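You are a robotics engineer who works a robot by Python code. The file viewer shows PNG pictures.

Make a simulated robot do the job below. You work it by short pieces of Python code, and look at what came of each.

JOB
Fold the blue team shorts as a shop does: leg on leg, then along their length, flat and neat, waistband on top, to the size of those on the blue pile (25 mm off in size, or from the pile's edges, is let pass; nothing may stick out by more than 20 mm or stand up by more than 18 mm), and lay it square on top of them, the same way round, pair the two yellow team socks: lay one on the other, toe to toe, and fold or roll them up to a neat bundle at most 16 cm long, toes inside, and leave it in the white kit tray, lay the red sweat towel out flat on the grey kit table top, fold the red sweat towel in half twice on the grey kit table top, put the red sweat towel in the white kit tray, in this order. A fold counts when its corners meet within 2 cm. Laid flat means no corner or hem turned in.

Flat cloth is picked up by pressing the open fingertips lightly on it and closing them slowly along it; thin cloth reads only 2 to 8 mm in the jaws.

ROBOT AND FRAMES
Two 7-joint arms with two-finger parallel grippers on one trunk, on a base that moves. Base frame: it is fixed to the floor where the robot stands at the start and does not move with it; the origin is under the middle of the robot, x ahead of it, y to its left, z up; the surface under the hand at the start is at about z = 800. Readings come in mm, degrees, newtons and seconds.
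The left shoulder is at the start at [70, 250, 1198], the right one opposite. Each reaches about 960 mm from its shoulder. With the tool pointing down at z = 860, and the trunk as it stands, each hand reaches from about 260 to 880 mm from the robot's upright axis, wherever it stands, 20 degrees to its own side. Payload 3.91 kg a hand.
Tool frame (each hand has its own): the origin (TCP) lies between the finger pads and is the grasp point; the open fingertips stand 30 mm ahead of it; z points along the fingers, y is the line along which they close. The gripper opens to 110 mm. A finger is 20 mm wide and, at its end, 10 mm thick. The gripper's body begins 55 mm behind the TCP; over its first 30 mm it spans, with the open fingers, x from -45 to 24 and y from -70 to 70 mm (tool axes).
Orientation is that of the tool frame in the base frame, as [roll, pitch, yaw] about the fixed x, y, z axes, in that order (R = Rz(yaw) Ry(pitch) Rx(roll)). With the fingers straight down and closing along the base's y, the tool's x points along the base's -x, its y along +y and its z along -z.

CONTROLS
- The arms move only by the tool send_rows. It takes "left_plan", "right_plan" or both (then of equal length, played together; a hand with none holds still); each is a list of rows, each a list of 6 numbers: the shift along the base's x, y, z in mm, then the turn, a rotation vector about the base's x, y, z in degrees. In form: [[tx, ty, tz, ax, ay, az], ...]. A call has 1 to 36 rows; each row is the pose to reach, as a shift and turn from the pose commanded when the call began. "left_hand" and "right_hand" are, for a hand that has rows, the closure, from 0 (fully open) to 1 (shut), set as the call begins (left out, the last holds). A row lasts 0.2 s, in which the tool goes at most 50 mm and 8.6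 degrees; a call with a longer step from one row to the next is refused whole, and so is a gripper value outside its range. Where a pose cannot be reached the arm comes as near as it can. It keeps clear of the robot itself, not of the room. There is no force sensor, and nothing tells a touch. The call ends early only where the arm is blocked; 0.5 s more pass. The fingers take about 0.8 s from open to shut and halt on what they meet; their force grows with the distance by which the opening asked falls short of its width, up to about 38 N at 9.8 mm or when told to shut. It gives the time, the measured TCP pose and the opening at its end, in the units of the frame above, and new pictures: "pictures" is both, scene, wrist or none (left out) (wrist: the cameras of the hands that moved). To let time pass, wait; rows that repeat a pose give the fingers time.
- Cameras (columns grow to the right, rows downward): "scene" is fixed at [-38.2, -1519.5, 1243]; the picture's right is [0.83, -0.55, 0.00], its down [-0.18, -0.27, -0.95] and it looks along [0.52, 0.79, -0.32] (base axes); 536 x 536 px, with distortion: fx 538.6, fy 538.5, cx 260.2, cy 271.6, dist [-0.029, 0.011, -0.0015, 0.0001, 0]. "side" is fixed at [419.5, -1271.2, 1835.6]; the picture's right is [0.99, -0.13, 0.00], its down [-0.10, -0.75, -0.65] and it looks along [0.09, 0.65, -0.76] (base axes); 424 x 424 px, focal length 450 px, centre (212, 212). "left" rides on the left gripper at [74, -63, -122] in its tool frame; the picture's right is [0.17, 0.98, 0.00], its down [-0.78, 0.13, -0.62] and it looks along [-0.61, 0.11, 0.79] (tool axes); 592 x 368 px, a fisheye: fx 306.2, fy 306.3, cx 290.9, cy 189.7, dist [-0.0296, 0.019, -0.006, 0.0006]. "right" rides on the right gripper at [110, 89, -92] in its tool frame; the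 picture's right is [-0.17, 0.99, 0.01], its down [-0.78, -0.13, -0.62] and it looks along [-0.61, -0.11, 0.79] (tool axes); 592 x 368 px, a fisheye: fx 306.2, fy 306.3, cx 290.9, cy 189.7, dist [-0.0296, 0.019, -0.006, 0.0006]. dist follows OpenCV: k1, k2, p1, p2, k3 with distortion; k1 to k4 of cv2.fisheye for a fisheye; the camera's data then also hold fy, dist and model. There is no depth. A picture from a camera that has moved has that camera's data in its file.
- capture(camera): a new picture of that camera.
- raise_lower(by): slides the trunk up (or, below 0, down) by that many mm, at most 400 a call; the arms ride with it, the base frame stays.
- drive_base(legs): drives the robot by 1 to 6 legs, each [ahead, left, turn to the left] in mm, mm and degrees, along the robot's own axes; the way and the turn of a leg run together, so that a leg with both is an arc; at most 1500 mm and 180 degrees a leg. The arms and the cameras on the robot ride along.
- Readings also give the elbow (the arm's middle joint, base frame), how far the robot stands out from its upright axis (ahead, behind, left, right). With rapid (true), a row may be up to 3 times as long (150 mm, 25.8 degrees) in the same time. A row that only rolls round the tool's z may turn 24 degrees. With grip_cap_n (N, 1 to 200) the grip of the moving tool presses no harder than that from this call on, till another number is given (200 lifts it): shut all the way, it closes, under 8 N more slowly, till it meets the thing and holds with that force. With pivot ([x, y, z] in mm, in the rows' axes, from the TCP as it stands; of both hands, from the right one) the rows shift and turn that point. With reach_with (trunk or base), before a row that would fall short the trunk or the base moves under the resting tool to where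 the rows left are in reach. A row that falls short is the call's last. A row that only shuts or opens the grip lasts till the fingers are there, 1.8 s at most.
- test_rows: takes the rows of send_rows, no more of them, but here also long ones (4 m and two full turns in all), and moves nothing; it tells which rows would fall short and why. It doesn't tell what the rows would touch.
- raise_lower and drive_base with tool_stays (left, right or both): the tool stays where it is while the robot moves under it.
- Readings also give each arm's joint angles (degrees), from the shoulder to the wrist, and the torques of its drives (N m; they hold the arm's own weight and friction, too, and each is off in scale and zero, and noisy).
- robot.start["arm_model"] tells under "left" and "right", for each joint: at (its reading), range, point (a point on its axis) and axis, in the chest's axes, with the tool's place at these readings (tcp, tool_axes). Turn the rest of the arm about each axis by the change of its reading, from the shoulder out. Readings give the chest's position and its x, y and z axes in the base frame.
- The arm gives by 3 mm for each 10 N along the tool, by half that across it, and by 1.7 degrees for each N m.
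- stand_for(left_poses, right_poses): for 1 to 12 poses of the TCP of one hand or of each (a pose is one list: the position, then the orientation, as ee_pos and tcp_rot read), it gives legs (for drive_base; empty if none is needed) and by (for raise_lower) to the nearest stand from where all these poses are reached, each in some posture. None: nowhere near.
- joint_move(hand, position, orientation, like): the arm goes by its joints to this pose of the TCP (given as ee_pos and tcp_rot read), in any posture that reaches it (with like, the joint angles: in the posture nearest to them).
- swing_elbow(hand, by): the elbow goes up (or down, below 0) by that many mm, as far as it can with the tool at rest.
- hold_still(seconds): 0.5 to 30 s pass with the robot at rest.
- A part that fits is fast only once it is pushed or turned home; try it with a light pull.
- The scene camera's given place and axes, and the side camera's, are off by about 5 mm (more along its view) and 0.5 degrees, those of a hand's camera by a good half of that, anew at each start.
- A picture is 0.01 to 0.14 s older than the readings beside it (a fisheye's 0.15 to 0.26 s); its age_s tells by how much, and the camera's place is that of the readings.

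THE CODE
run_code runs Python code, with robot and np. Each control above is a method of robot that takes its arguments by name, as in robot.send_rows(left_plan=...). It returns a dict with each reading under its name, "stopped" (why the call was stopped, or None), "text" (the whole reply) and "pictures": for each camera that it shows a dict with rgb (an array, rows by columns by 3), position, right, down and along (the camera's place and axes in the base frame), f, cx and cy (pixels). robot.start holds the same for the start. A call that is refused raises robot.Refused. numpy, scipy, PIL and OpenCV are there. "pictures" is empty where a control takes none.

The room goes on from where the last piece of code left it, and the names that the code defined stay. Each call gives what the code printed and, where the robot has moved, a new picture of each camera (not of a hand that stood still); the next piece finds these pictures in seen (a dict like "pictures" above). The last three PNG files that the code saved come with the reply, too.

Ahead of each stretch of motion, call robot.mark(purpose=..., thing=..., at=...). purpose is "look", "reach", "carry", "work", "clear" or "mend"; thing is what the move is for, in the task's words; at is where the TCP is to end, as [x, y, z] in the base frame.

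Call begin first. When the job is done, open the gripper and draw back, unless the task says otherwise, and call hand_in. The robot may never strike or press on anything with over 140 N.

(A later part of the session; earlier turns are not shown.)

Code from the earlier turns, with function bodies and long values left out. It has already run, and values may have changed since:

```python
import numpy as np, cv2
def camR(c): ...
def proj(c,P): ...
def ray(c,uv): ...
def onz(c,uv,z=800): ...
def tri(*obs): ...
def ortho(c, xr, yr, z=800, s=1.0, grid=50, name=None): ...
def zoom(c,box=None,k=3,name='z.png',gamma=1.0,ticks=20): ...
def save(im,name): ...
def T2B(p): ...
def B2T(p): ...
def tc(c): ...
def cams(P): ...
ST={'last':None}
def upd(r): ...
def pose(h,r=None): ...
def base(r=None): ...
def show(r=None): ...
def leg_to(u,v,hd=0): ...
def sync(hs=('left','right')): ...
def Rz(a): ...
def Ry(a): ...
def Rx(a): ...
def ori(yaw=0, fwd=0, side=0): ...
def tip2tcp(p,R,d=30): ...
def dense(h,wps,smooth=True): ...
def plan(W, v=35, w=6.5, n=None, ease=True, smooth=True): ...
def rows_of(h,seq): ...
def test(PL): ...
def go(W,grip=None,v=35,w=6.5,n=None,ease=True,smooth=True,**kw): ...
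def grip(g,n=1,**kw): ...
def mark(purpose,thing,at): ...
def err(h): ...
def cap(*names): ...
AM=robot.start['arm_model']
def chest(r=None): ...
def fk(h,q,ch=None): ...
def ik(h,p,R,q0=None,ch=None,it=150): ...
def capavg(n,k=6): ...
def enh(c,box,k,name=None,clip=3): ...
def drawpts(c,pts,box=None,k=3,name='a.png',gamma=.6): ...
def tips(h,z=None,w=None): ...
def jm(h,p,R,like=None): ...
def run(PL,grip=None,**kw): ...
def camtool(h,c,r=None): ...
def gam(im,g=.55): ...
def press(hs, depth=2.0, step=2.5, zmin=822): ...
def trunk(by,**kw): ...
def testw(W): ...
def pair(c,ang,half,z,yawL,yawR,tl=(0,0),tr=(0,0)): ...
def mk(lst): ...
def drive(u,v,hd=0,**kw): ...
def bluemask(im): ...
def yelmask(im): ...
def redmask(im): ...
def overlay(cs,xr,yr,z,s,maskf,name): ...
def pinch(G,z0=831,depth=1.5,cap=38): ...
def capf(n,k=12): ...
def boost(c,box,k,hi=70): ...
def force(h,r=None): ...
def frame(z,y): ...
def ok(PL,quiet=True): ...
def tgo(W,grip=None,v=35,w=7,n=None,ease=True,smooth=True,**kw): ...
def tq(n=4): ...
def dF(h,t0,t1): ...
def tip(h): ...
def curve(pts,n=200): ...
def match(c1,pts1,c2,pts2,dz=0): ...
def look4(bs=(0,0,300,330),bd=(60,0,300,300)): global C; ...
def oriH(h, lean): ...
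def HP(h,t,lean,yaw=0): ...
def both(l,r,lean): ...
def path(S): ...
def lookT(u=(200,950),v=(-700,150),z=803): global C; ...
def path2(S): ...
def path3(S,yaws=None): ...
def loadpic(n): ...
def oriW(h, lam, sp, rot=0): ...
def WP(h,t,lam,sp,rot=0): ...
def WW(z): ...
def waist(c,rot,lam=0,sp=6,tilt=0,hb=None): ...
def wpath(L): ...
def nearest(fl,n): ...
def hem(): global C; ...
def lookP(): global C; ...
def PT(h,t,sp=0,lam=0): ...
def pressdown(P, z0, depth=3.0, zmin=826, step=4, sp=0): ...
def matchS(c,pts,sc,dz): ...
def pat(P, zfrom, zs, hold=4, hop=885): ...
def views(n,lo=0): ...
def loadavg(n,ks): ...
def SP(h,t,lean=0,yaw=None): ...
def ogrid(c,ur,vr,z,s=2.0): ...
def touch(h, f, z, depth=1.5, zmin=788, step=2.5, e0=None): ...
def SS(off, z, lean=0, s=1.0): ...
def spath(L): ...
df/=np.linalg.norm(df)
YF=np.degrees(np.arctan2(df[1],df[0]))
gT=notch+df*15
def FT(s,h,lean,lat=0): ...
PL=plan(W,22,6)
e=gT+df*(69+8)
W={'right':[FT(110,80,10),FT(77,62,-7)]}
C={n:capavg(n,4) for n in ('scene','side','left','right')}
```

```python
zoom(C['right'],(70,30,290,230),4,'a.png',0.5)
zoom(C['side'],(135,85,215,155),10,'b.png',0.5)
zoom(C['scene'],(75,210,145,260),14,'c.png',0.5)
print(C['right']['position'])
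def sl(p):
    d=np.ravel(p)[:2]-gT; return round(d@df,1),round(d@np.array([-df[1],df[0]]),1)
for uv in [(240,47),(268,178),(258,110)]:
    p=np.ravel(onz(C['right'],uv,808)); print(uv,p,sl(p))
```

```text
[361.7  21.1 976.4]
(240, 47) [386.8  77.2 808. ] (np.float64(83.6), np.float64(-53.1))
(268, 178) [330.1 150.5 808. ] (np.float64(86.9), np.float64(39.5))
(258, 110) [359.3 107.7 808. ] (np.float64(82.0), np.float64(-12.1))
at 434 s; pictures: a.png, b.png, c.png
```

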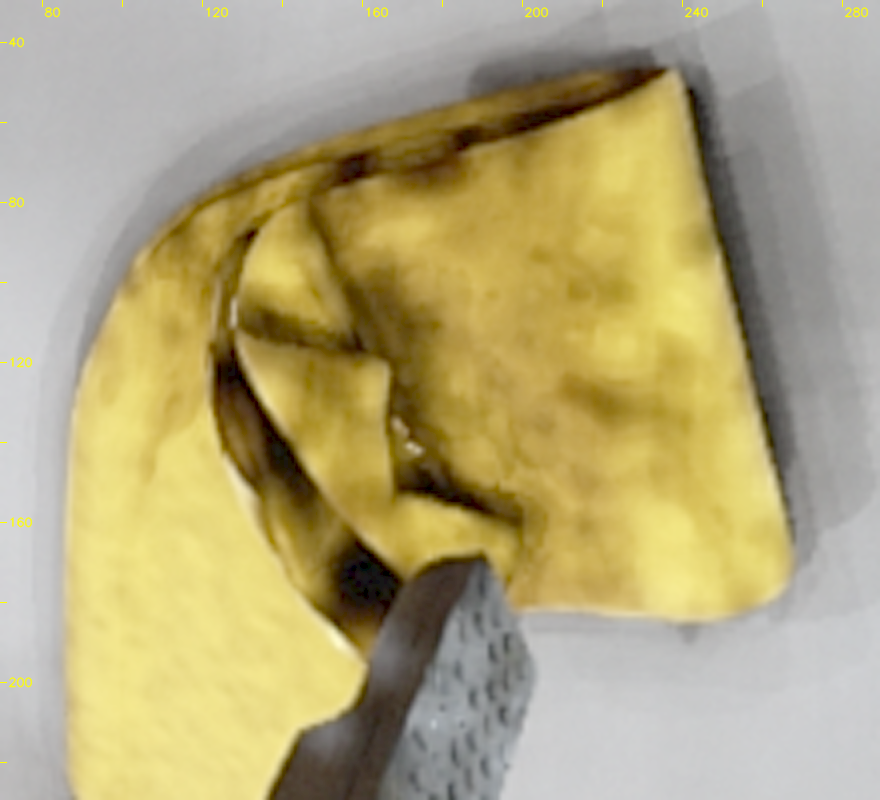

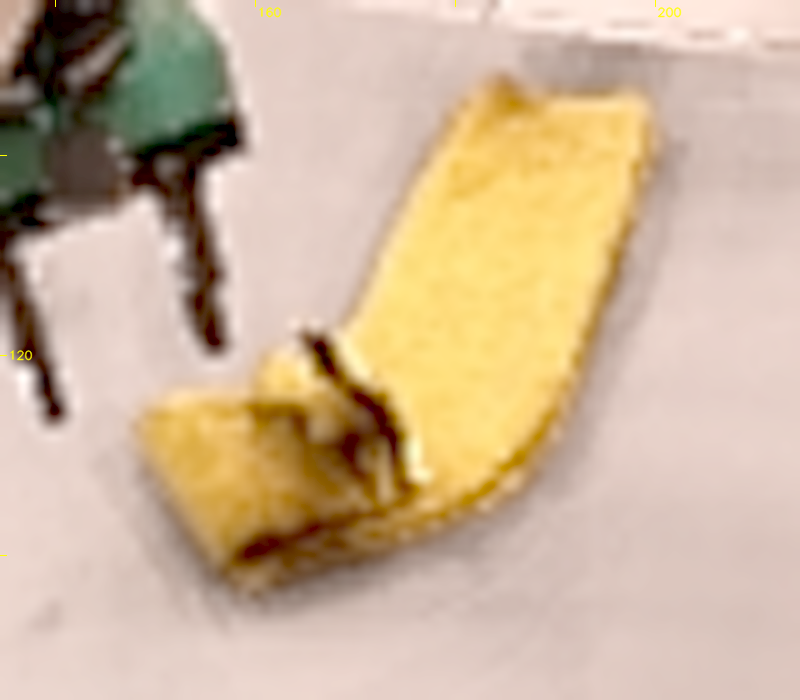

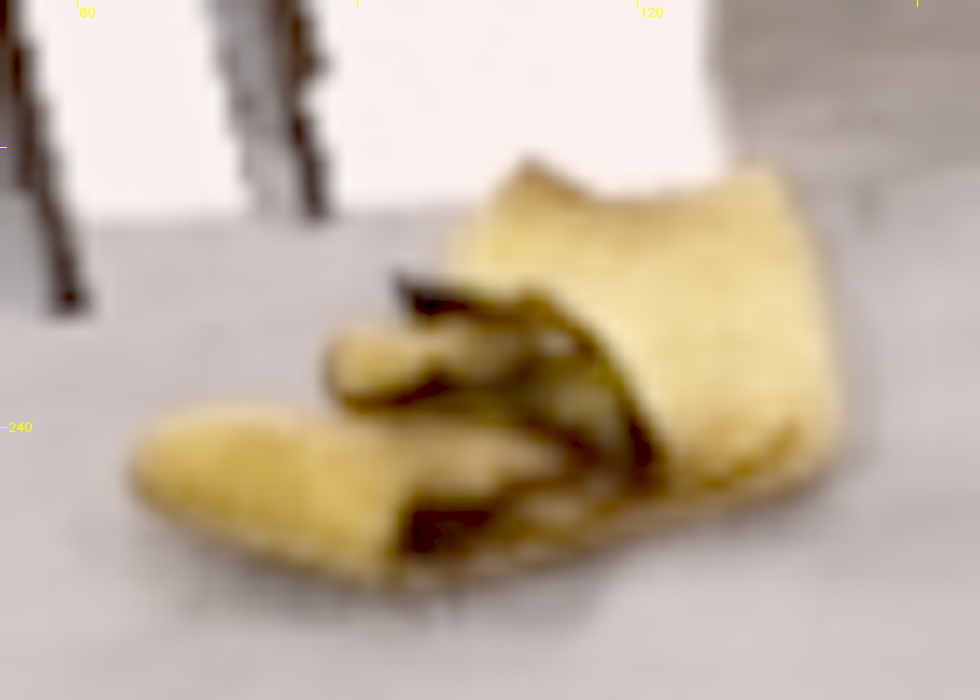

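```python
nf=np.array([-df[1],df[0]])
P0=gT+df*(84+10)+nf*(-7); print(P0)
for yaw,lean,v in [(90,40,262),(90,30,262),(90,20,262),(75,30,262),(80,25,255)]:
    W={'right':[SP('right',[P0[0],P0[1],800],-7,YF),SP('right',[394,188,895],(lean-7)/2,(YF+yaw)/2),SP('right',[430,v,826],lean,yaw)]}
    PL=plan(W,30,7); print(yaw,lean,v,ok(PL))
    p,R=W['right'][-1]; print(ik('right',p,R))
for lean in (40,30):
    p,R=SP('left',[430,262,826],lean,90); print('L',ik('left',p,R))
p,R=SP('left',[P0[0],P0[1],800],-7,YF); print('L0',ik('left',p,R))
print([ (j['range']) for j in AM['right']['joints']] if 'joints' in AM['right'] else AM['right'])
```

```text
[365.3 119.3]
14 rows: right hand would fall short: row 11, 12, 13, 14 (row 11: the arm would meet the other arm; short by 23.0 mm and 7.0 degrees; the last pose is in reach with the trunk moved by -350.0 mm; with reach_with the robot looks for a place from which the rows are in reach)
90 40 262 False
(array([  72.3,  -18.2, -114.9,   59.9,   80. , -105. ,  -95.9]), np.float64(3.639754730461873e-13), np.float64(2.412771984840461e-14), array([[  20.7,    1.8, 1273.8],
       [  21.6,  -73.8, 1274. ],
       [ 129.7,  -35. , 1239.2],
       [ 373.7,   72.4, 1151.6],
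       [ 405.1,  176.3, 1100.1],
       [ 430. ,  403.3,  994.6],
       [ 430. ,  368. ,  952.4]]))
14 rows: right hand would fall short: row 11, 12, 13, 14 (row 11: the arm would meet the other arm; short by 6.0 mm and 2.0 degrees; the last pose is in reach with the trunk moved by 150.0 mm; with reach_with the robot looks for a place from which the rows are in reach)
90 30 262 False
(array([  73.9,  -12.1, -111.5,   69.1,   79.2,  -97.8,  -93.1]), np.float64(4.2537719614005497e-13), np.float64(2.0778714223667385e-14), array([[  20.7,    1.8, 1273.8],
       [  21.6,  -73.8, 1274. ],
       [ 134. ,  -47.4, 1241.4],
       [ 390.3,   32.2, 1159.2],
       [ 416.4,  139.4, 1111.6],
       [ 430. ,  371.9, 1016.6],
       [ 430. ,  344.4,  968.9]]))
13 rows: right hand would fall short: row 11, 12, 13 (row 11: the arm would meet the other arm; short by 9.0 mm and 2.0 degrees; the last pose is in reach with the trunk moved by 150.0 mm; with reach_with the robot looks for a place from which the rows are in reach)
90 20 262 False
(array([  73.7,   -5.7, -107.7,   77. ,   76.4,  -91.1,  -91.8]), np.float64(5.392640207733813e-13), np.float64(3.455778872890862e-14), array([[  20.7,    1.8, 1273.8],
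       [  21.6,  -73.8, 1274. ],
       [ 136. ,  -60.5, 1240.4],
       [ 399.2,  -10.7, 1156.6],
       [ 422.3,   99.2, 1114.1],
       [ 430. ,  337.1, 1032.8],
       [ 430. ,  318.4,  981.1]]))
13 rows: right hand would fall short: row 11, 12, 13 (row 11: the arm would meet the other arm; short by 31.0 mm and 6.0 degrees; the last pose is in reach with the trunk moved by 150.0 mm; with reach_with the robot looks for a place from which the rows are in reach)
75 30 262 False
(array([  73.6,  -12.1, -110.4,   64.5,   85.4,  -97.9,  -83.7]), np.float64(1.797546735911271e-13), np.float64(2.165643939096402e-14), array([[  20.7,    1.8, 1273.8],
       [  21.6,  -73.8, 1274. ],
       [ 133.8,  -47.4, 1240.7],
       [ 389.7,   32.3, 1157.3],
       [ 424.9,  137.2, 1110.5],
       [ 458.5,  368.2, 1016.6],
       [ 451.3,  341.6,  968.9]]))
13 rows: right hand would fall short: row 11, 12, 13 (row 11: the arm would meet the other arm; short by 15.0 mm and 3.0 degrees; the last pose is in reach with the trunk moved by 150.0 mm; with reach_with the robot looks for a place from which the rows are in reach)
80 25 255 False
(array([  74.2,   -8. , -109.3,   71.9,   81.8,  -94.1,  -85.2]), np.float64(8.078967768797097e-13), np.float64(2.7561498593442098e-14), array([[  20.7,    1.8, 1273.8],
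       [  21.6,  -73.8, 1274. ],
       [ 135.7,  -55.8, 1241.5],
       [ 397.4,    4.7, 1160.1],
       [ 426.2,  112.1, 1114.7],
       [ 446.1,  346.5, 1025.4],
       [ 442.1,  323.6,  975.6]]))
L (array([ 51.1,  46.6, -83.4, 105.3,  85.5, -43.6,  45.9]), np.float64(2.2737367544323206e-13), np.float64(1.094207544913441e-14), array([[  16.6,  350.6, 1273. ],
       [  15.6,  426.2, 1272.8],
       [  78.7,  514. , 1220.8],
       [ 238.7,  705.4, 1092. ],
       [ 309.2,  616. , 1053.9],
       [ 429.9,  403.4,  994.5],
       [ 430. ,  368. ,  952.4]]))
L (array([ 54.4,  43.8, -85.1, 107.1,  75. , -52.5,  58. ]), np.float64(1.6077746776921858e-13), np.float64(1.0312399308390029e-14), array([[  16.6,  350.6, 1273. ],
       [  15.6,  426.2, 1272.8],
       [  85.1,  509.9, 1222.1],
       [ 259.5,  691. , 1097.1],
       [ 324.1,  595.1, 1064.5],
       [ 429.9,  372. , 1016.5],
       [ 430. ,  344.5,  968.9]]))
L0 (array([  64.9,    7.4, -103.9,   99.8,   57.2,  -84.1,   48. ]), np.float64(3.1166837572216805e-13), np.float64(7.096174021101003e-14), array([[  16.6,  350.6, 1273. ],
       [  15.7,  426.2, 1272.8],
       [ 123.2,  442.9, 1222.2],
       [ 374.6,  462.6, 1098.8],
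       [ 377.1,  346.9, 1066.8],
       [ 344.6,  102.2, 1018.4],
       [ 349.8,  106.4,  963.8]]))
{'at': [-64.04, 84.61, 90.34, 109.45, 96.74, -115.41, 16.02], 'range': [[-66.0, 170.0], [-23.0, 147.0], [-147.0, 147.0], [2.0, 144.0], [-164.0, 164.0], [-115.0, 115.0], [-172.0, 172.0]], 'point': [[66.0, -171.9, 0.9], [66.0, -247.5, 1.1], [55.9, -367.0, -3.6], [50.1, -647.6, -5.8], [157.3, -638.1, 47.6], [375.7, -576.8, 156.3], [376.0, -577.0, 101.3]], 'axis': [[0.0, -1.0, 0.0021], [-0.4407, 0.0019, 0.8977], [-0.0843, -0.9957, -0.0393], [-0.446, 0.0024, 0.895], [0.8683, 0.2438, 0.432], [0.268, -0.9634, 0.0051], [0.0045, -0.004, -1.0]], 'slides': [False, False, False, False, False, False, False], 'tcp': [376.6, -577.6, -33.7], 'tool_axes': [[-1.0, 0.0083, -0.0045], [0.0083, 1.0, -0.004], [0.0045, -0.004, -1.0]]}
at 434 s; pictures: scene, side
```

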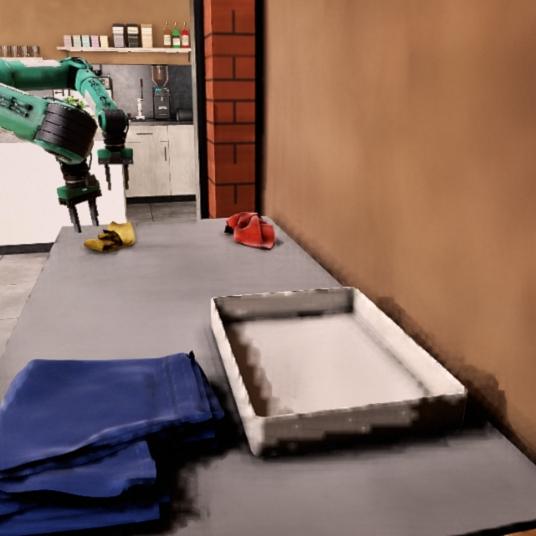

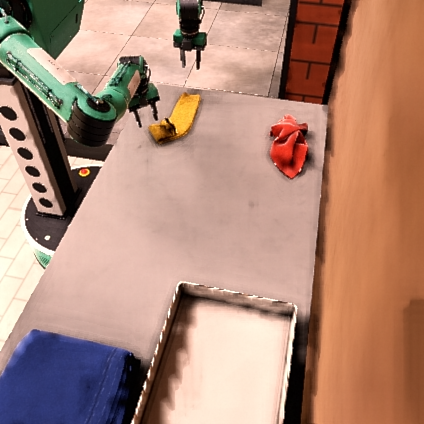

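```python
W={'right':[SP('right',[330,20,905],-3,30),SP('right',[340,-110,930],0,15)],
   'left':[SP('left',[405,270,905],-2,18),SP('left',[P0[0],P0[1],850],-7,YF)]}
mark('reach','yellow team socks',[P0[0],P0[1],880])
tgo(W,grip={'left':50,'right':60},v=38,w=7); show()
C={n:capavg(n,4) for n in ('scene','side','left','right')}
zoom(C['scene'],(0,150,200,300),5,'a.png',0.5)
save(gam(ortho(C['left'],(280,520),(40,320),z=808,s=3.5,grid=20),0.6),'b.png')
save(np.vstack([gam(C['left']['rgb'],0.5),gam(C['right']['rgb'],0.5)]),'c.png')
print(ST['last']['text'])
```

```text
t 437.5 stopped None base [-48.4 170.6   0.7] chest z 1272.9
  left p [362.9 116.5 879.8] z [0.09, 0.07, -0.99] y [0.76, 0.63, 0.12] w 49.5 q [80.0, 5.0, -113.0, 105.0, 69.0, -76.0, 55.0] elb [408.0, 444.0, 1200.0]
  right p [ 339.9 -110.7  960.8] z [0.01, 0.0, -1.0] y [-0.97, -0.26, -0.01] w 59.7 q [80.0, 68.0, -102.0, 134.0, 71.0, -77.0, -36.0] elb [189.0, -439.0, 1240.0]
time_s: 437.5
left_ee_pos: [380.8, -16.6, 879.8]
left_tcp_rot: [173.1, 0.2, 109.4]
left_gripper_width: 49.5
left_joint angles: [80.5, 5.1, -112.6, 105.3, 69.3, -75.9, 55.3]
left_joint torques: [26.91, -0.08, 9.06, 1.92, 0.0, -0.09, -0.11]
left_elbow: [536.8, 275.0, 1199.9]
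right_ee_pos: [280.4, -221.8, 960.8]
right_tcp_rot: [-179.7, 0.0, -95.4]
right_gripper_width: 59.7
right_joint angles: [79.8, 68.1, -102.2, 134.2, 71.3, -77.2, -35.7]
right_joint torques: [12.1, 1.33, 6.45, 3.29, -0.01, 0.0, -0.1]
right_elbow: [24.9, -477.1, 1239.9]
left joints allow a turn about the tool's z of: [230.0, -150.0]
right joints allow a turn about the tool's z of: [210.0, -140.0]
trunk travel left (down, up): [-708.0, 232.0]
robot x, y, heading: [13.8, 176.8, -19.6]
stands out: [540.0, 290.0, 340.0, 690.0]
chest position: [14.8, 176.4, 1272.9]
chest axes: [[0.9419, -0.3359, -0.0035], [0.3359, 0.9419, 0.0015], [0.0028, -0.0025, 1.0]]
at 438 s; pictures: scene, right, left, side, a.png, b.png, c.png
```

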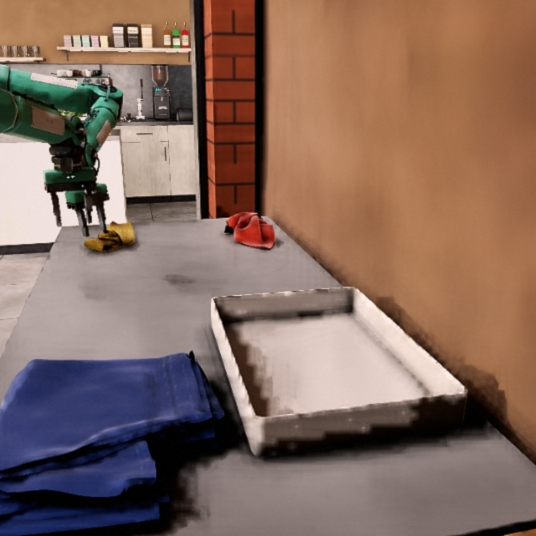

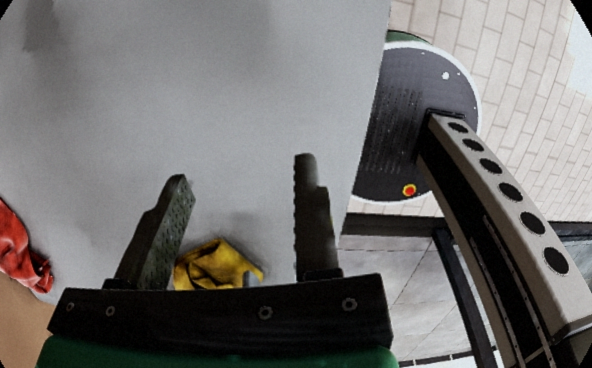

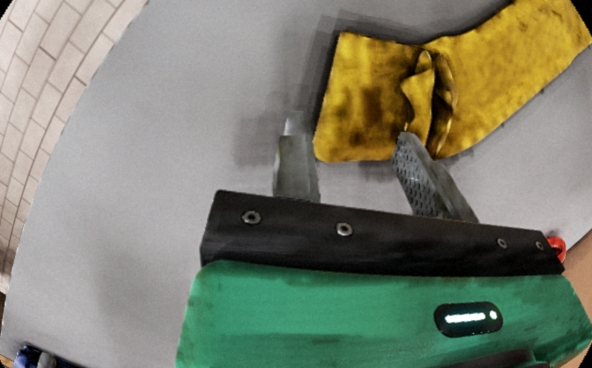

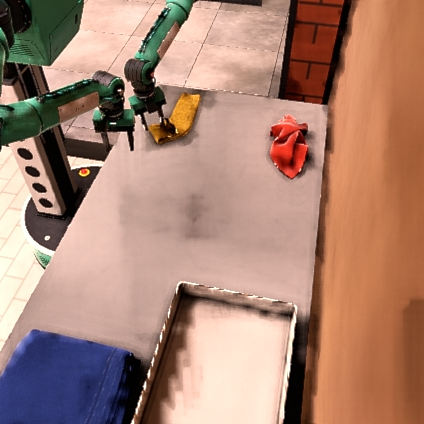

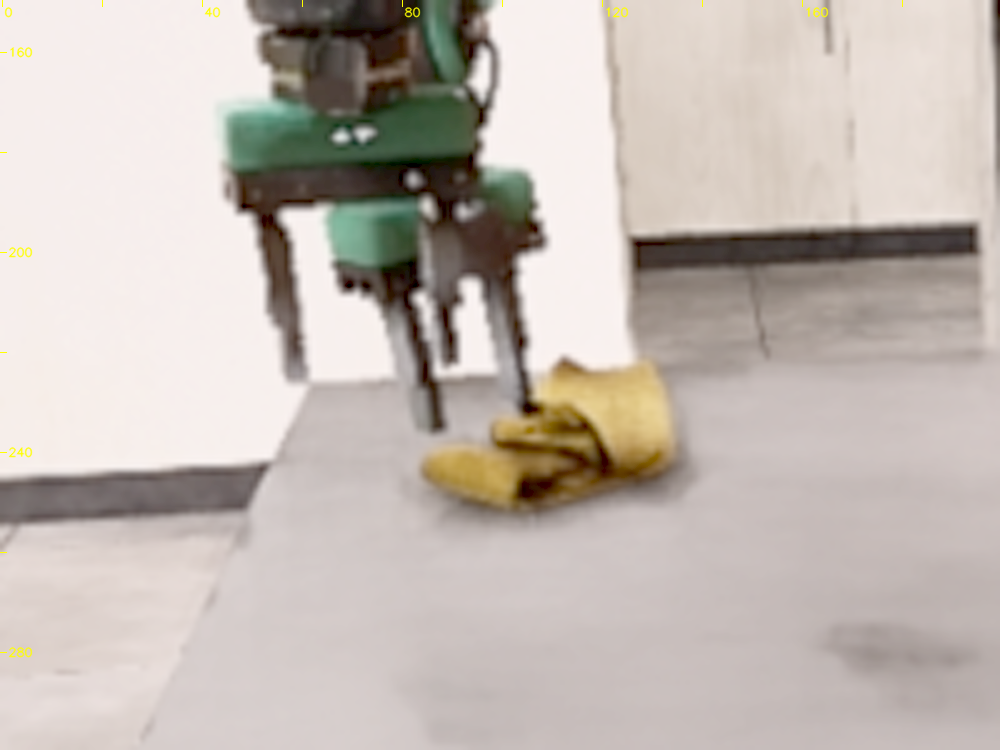

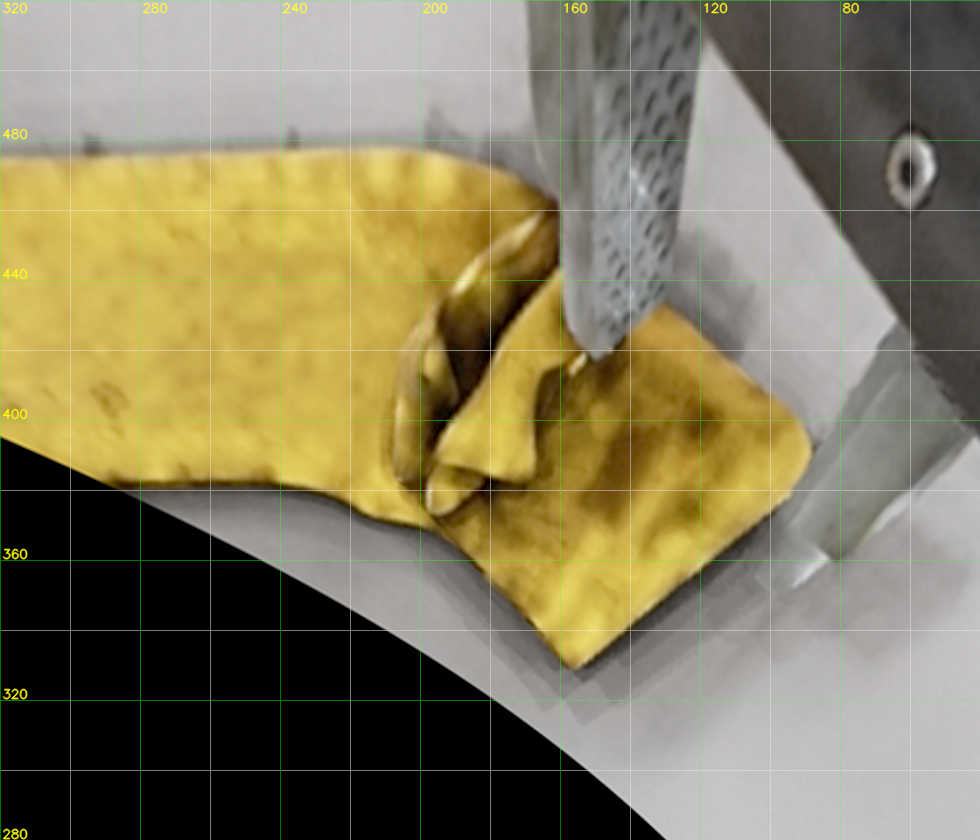

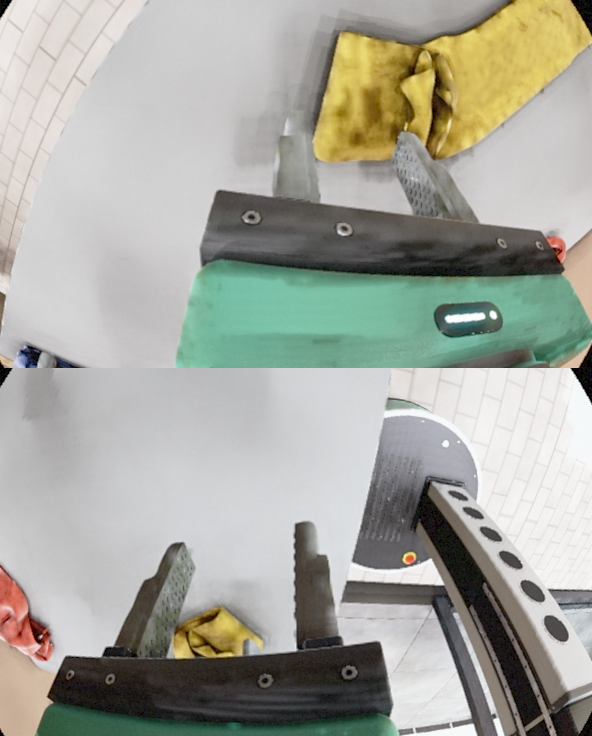

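```python
P0=gT+df*95+nf*(-5)
mark('reach','yellow team socks',[P0[0],P0[1],832])
e0=err('left')[2]; print(e0)
f=lambda z: SP('left',[P0[0],P0[1],z],-7,YF)
tgo({'left':[f(808)]},v=20)
z=touch('left',f,803.5,1.5,e0=e0)
for w in (38,26,14): grip({'left':w},1,grip_cap_n=20)
grip({'left':0},2)
show(); print(err('left'))
C={n:capavg(n,4) for n in ('scene','side','left','right')}
zoom(C['scene'],(50,180,170,280),8,'a.png',0.5)
zoom(C['left'],(200,0,592,260),2.5,'b.png',0.5)
save(gam(ortho(C['left'],(280,520),(40,320),z=806,s=3.5,grid=20),0.6),'c.png')
```

```text
0.023615450760303247
left z cmd 801.0 give 2.1
t 443.6 stopped None base [-48.4 170.6   0.7] chest z 1273.2
  left p [362.6 118.7 834.5] z [0.1, 0.08, -0.99] y [0.76, 0.63, 0.13] w 5.9 q [77.0, 4.0, -116.0, 101.0, 66.0, -73.0, 55.0] elb [403.0, 438.0, 1174.0]
  right p [ 339.8 -110.3  961. ] z [0.01, 0.0, -1.0] y [-0.97, -0.26, -0.01] w 59.7 q [80.0, 68.0, -102.0, 134.0, 71.0, -77.0, -36.0] elb [190.0, -438.0, 1240.0]
[ 0.6 -0.5  3.7]
at 444 s; pictures: scene, left, side, a.png, b.png, c.png
```

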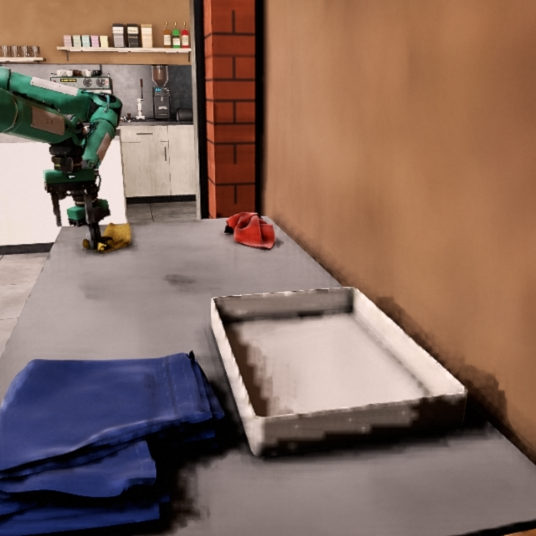

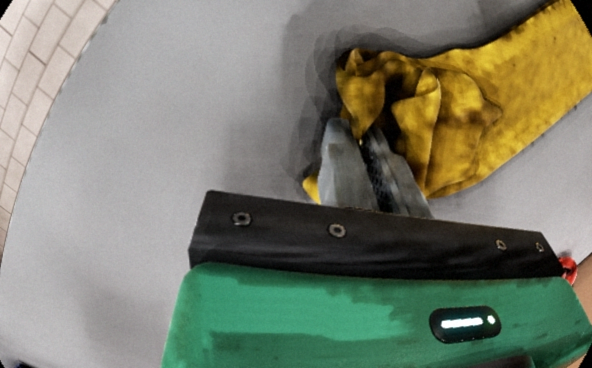

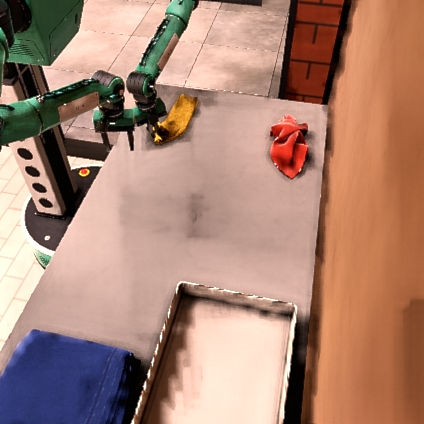

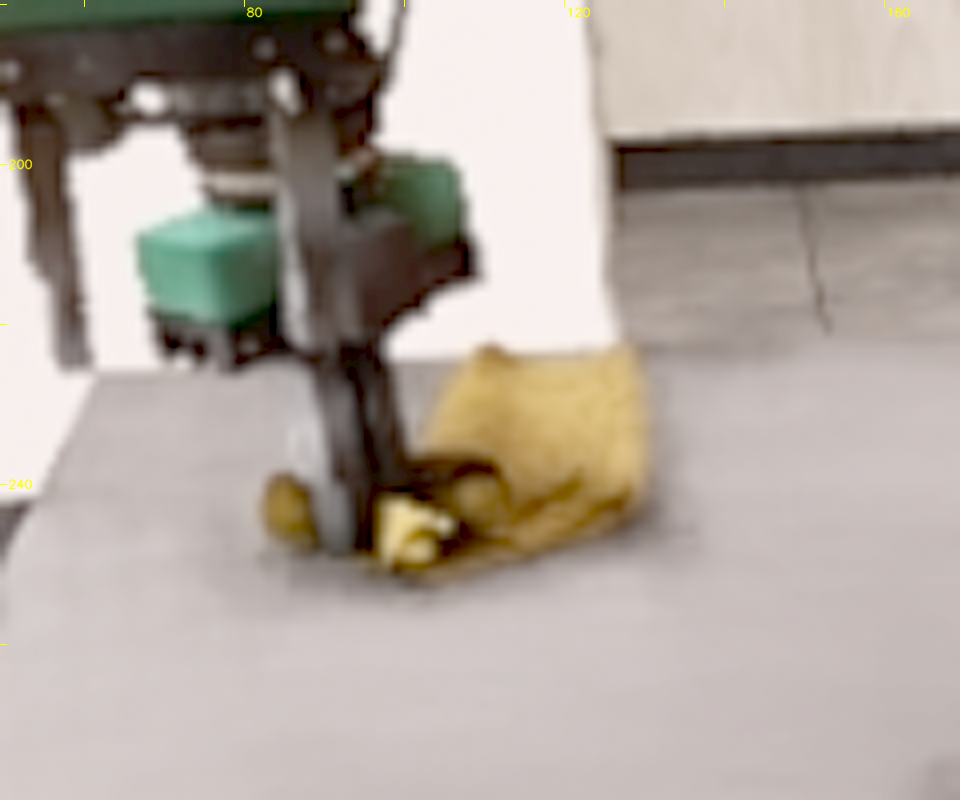

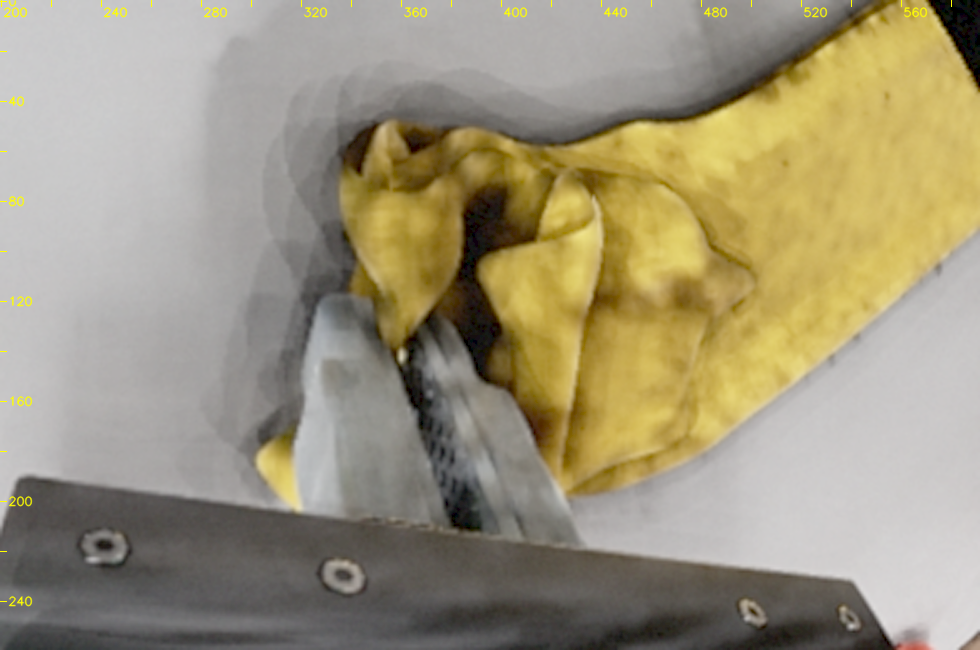

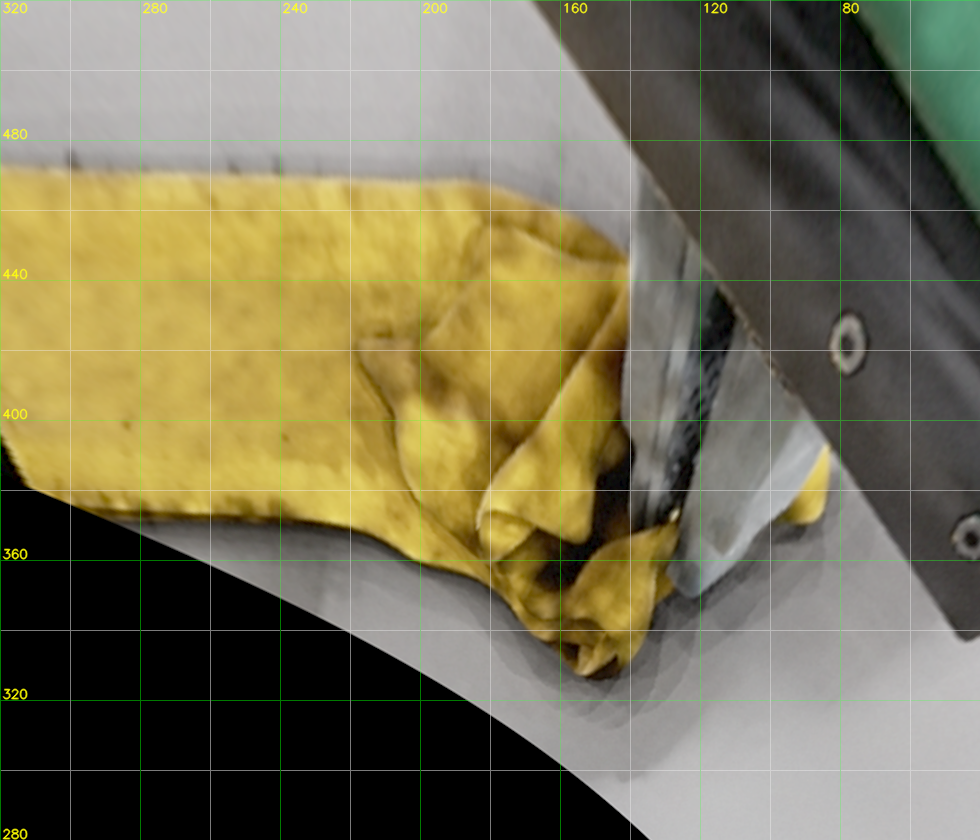

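```python
Pa=tip('left')[:2].copy(); Pb=np.array([424.,249.])
def F2(t,h,lean,yaw): 
    p=Pa+(Pb-Pa)*t; return SP('left',[p[0],p[1],800+h],lean,yaw)
W={'left':[F2(0.03,18,-4,YF+1),F2(0.2,52,4,48),F2(0.48,78,15,64),F2(0.76,58,27,80),F2(1.0,25,38,90)]}
mark('work','yellow team socks',[Pb[0],Pb[1],850])
tgo(W,v=20,w=6); show()
C={n:capavg(n,4) for n in ('scene','side','left','right')}
zoom(C['scene'],(50,180,170,280),8,'a.png',0.5)
zoom(C['left'],(140,0,592,260),2.2,'b.png',0.5)
save(gam(ortho(C['side'],(280,520),(100,420),z=810,s=3,grid=20),0.6),'c.png')
```

```text
t 447.6 stopped None base [-48.4 170.6   0.7] chest z 1273.5
  left p [424.3 266.6 849.3] z [0.0, -0.62, -0.79] y [-0.0, 0.79, -0.62] w 5.5 q [62.0, 45.0, -98.0, 107.0, 85.0, -37.0, 53.0] elb [273.0, 696.0, 1135.0]
  right p [ 340.  -109.8  961.1] z [0.01, 0.0, -1.0] y [-0.97, -0.26, -0.01] w 59.7 q [80.0, 68.0, -102.0, 134.0, 71.0, -77.0, -36.0] elb [189.0, -439.0, 1240.0]
at 448 s; pictures: scene, left, side, a.png, b.png, c.png
```

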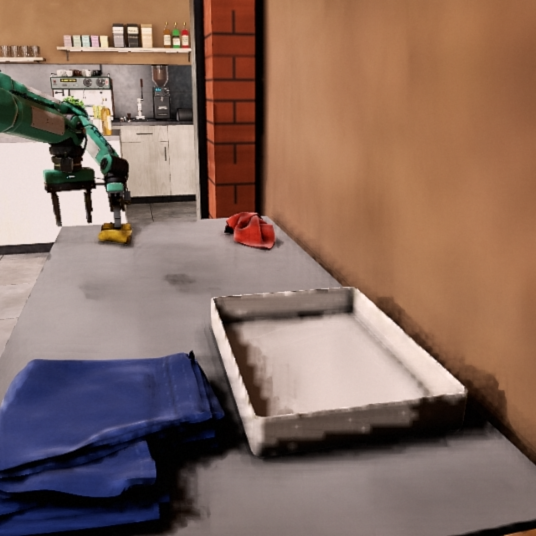

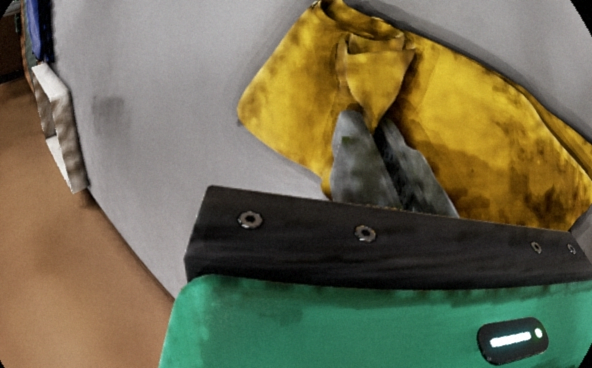

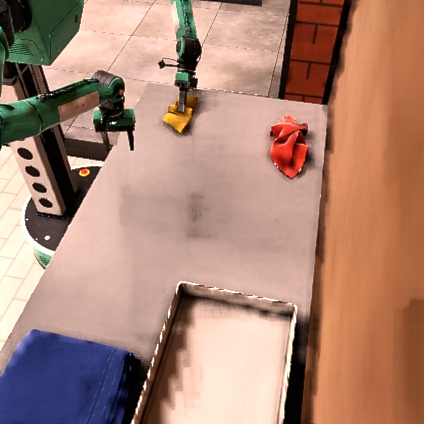

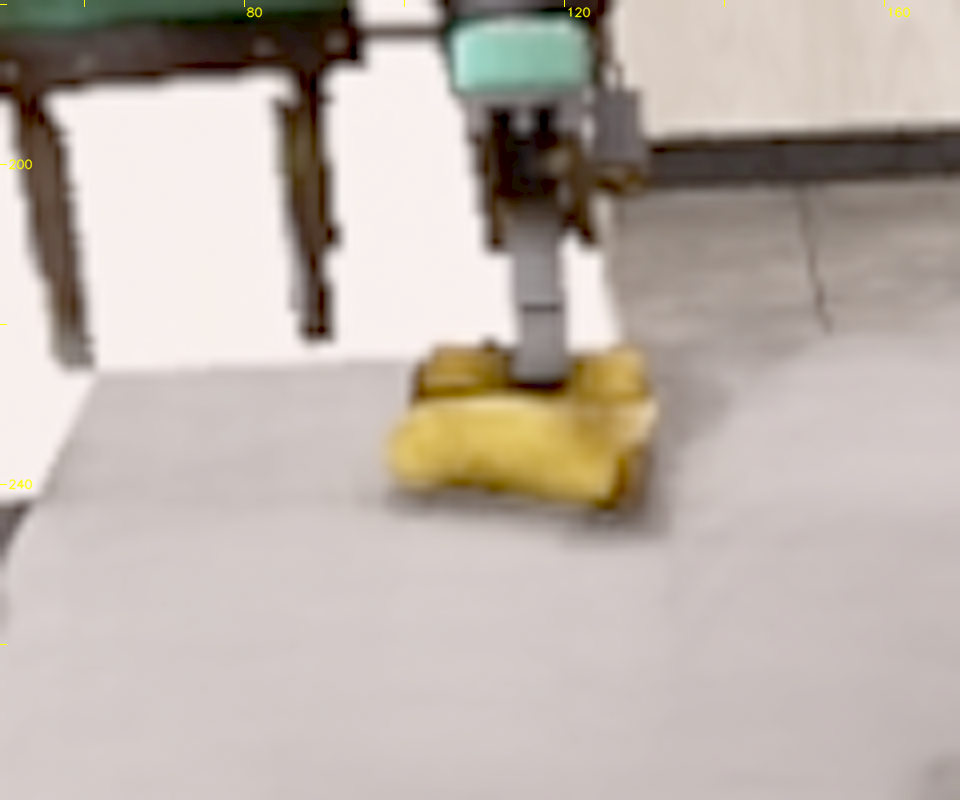

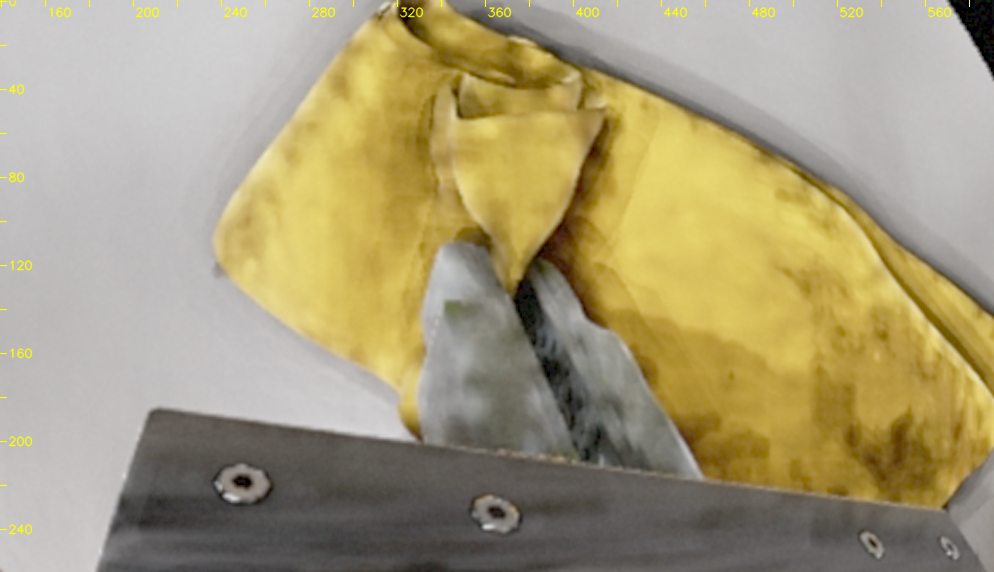

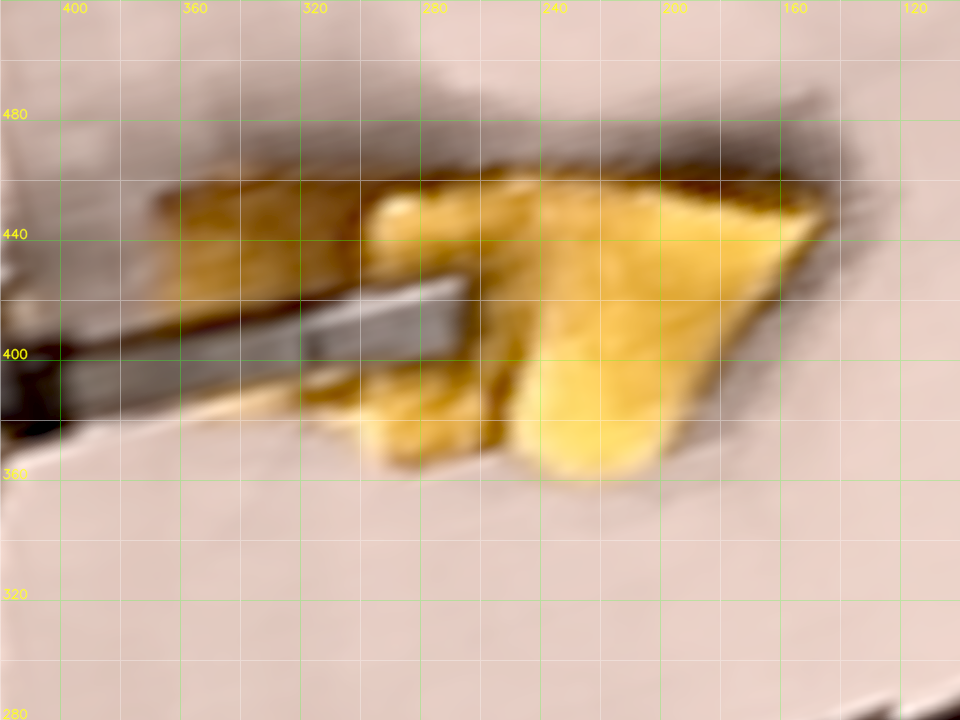

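```python
mark('clear','yellow team socks',[424,330,900])
grip({'left':38},2)
W={'left':[SP('left',[424,249+22,825+16],36,90),SP('left',[422,310,868],22,90),SP('left',[420,356,862],5,90)]}
tgo(W,v=22,w=7); show()
C={n:capavg(n,4) for n in ('scene','side','left','right')}
zoom(C['scene'],(70,190,170,270),9,'a.png',0.5)
zoom(C['left'],(60,0,520,260),2.2,'b.png',0.5)
save(gam(ortho(C['left'],(300,520),(120,420),z=806,s=3.2,grid=20),0.6),'c.png')
```

```text
t 451.1 stopped None base [-48.4 170.6   0.7] chest z 1272.5
  left p [419.6 358.4 891.6] z [0.0, -0.09, -1.0] y [0.0, 1.0, -0.09] w 38.2 q [77.0, 46.0, -105.0, 115.0, 72.0, -67.0, 72.0] elb [292.0, 703.0, 1202.0]
  right p [ 340.  -109.8  961.1] z [0.01, -0.0, -1.0] y [-0.97, -0.26, -0.01] w 59.7 q [80.0, 68.0, -102.0, 134.0, 71.0, -77.0, -36.0] elb [189.0, -439.0, 1239.0]
at 451 s; pictures: scene, left, side, a.png, b.png, c.png
```

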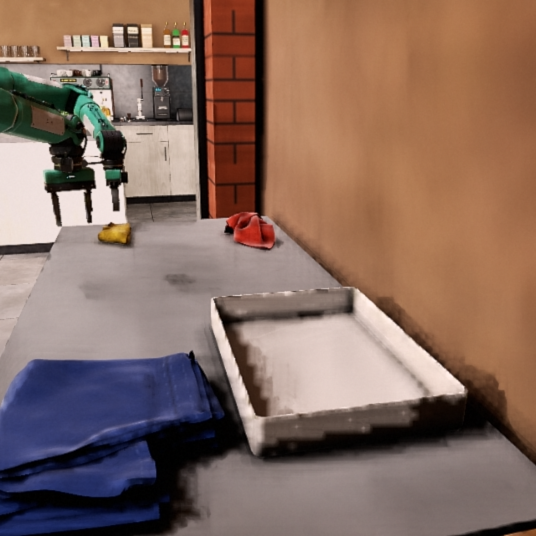

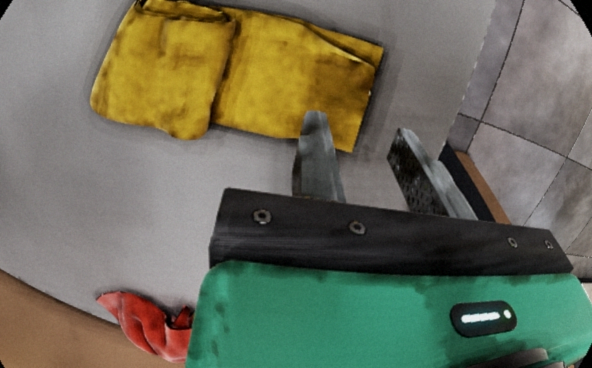

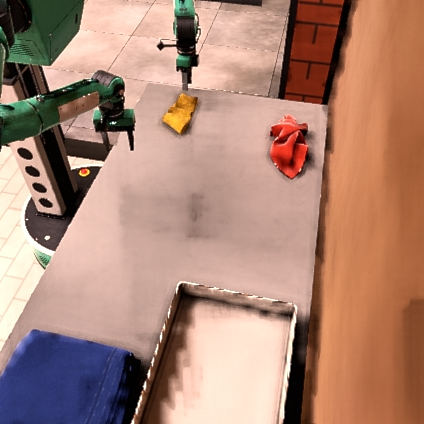

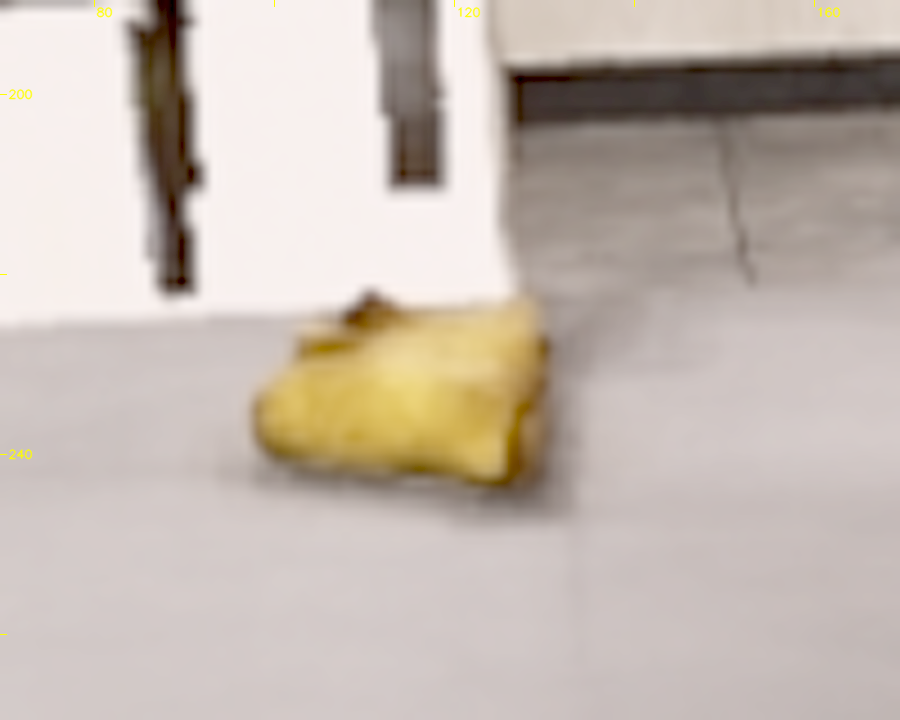

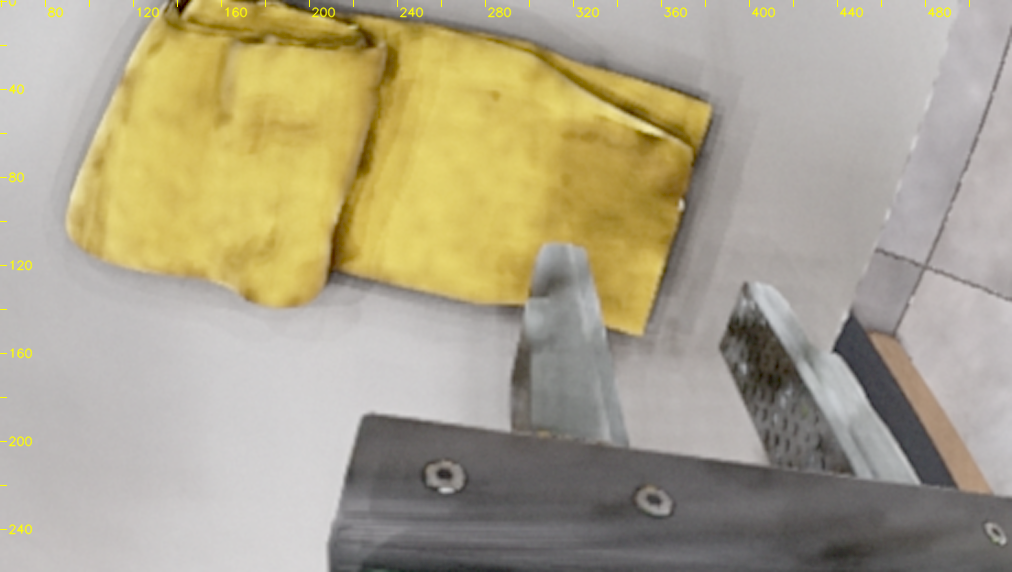

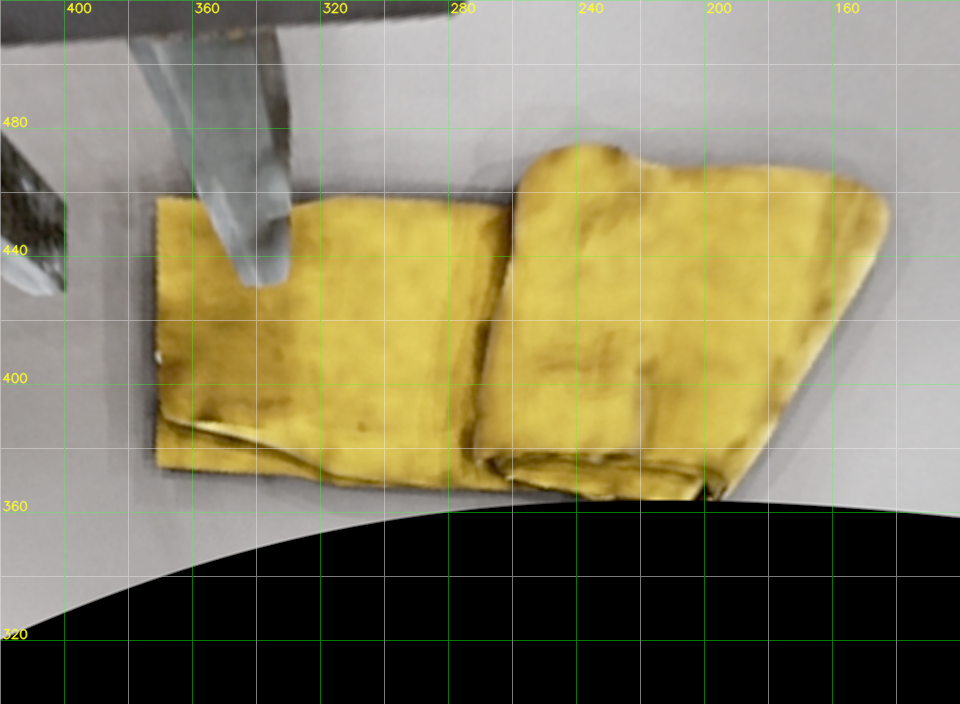

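```python
P1=np.array([419.,360.])
mark('reach','yellow team socks',[P1[0],P1[1],830])
e0=err('left')[2]; print(e0)
f=lambda z: SP('left',[P1[0],P1[1],z],4,90)
tgo({'left':[f(804)]},grip={'left':46},v=20)
z=touch('left',f,800.5,1.5,e0=0)
for w in (36,25,14): grip({'left':w},1,grip_cap_n=20)
grip({'left':0},2)
show(); print(err('left'))
C={n:capavg(n,4) for n in ('scene','side','left','right')}
zoom(C['scene'],(70,190,170,270),9,'a.png',0.5)
zoom(C['left'],(60,0,520,260),2.2,'b.png',0.5)
save(gam(ortho(C['left'],(300,520),(120,420),z=806,s=3.2,grid=20),0.6),'c.png')
```

```text
-0.28584094275231564
left z cmd 798.0 give 2.5
t 457.3 stopped None base [-48.4 170.6   0.7] chest z 1273.1
  left p [419.5 361.2 831.2] z [0.01, -0.07, -1.0] y [0.0, 1.0, -0.07] w 4.3 q [72.0, 44.0, -108.0, 110.0, 67.0, -63.0, 72.0] elb [297.0, 691.0, 1175.0]
  right p [ 339.5 -110.2  961.1] z [0.01, 0.0, -1.0] y [-0.97, -0.26, -0.01] w 59.7 q [80.0, 68.0, -102.0, 134.0, 71.0, -77.0, -36.0] elb [189.0, -439.0, 1240.0]
[ 0.5 -0.9  3.3]
at 457 s; pictures: scene, left, side, a.png, b.png, c.png
```

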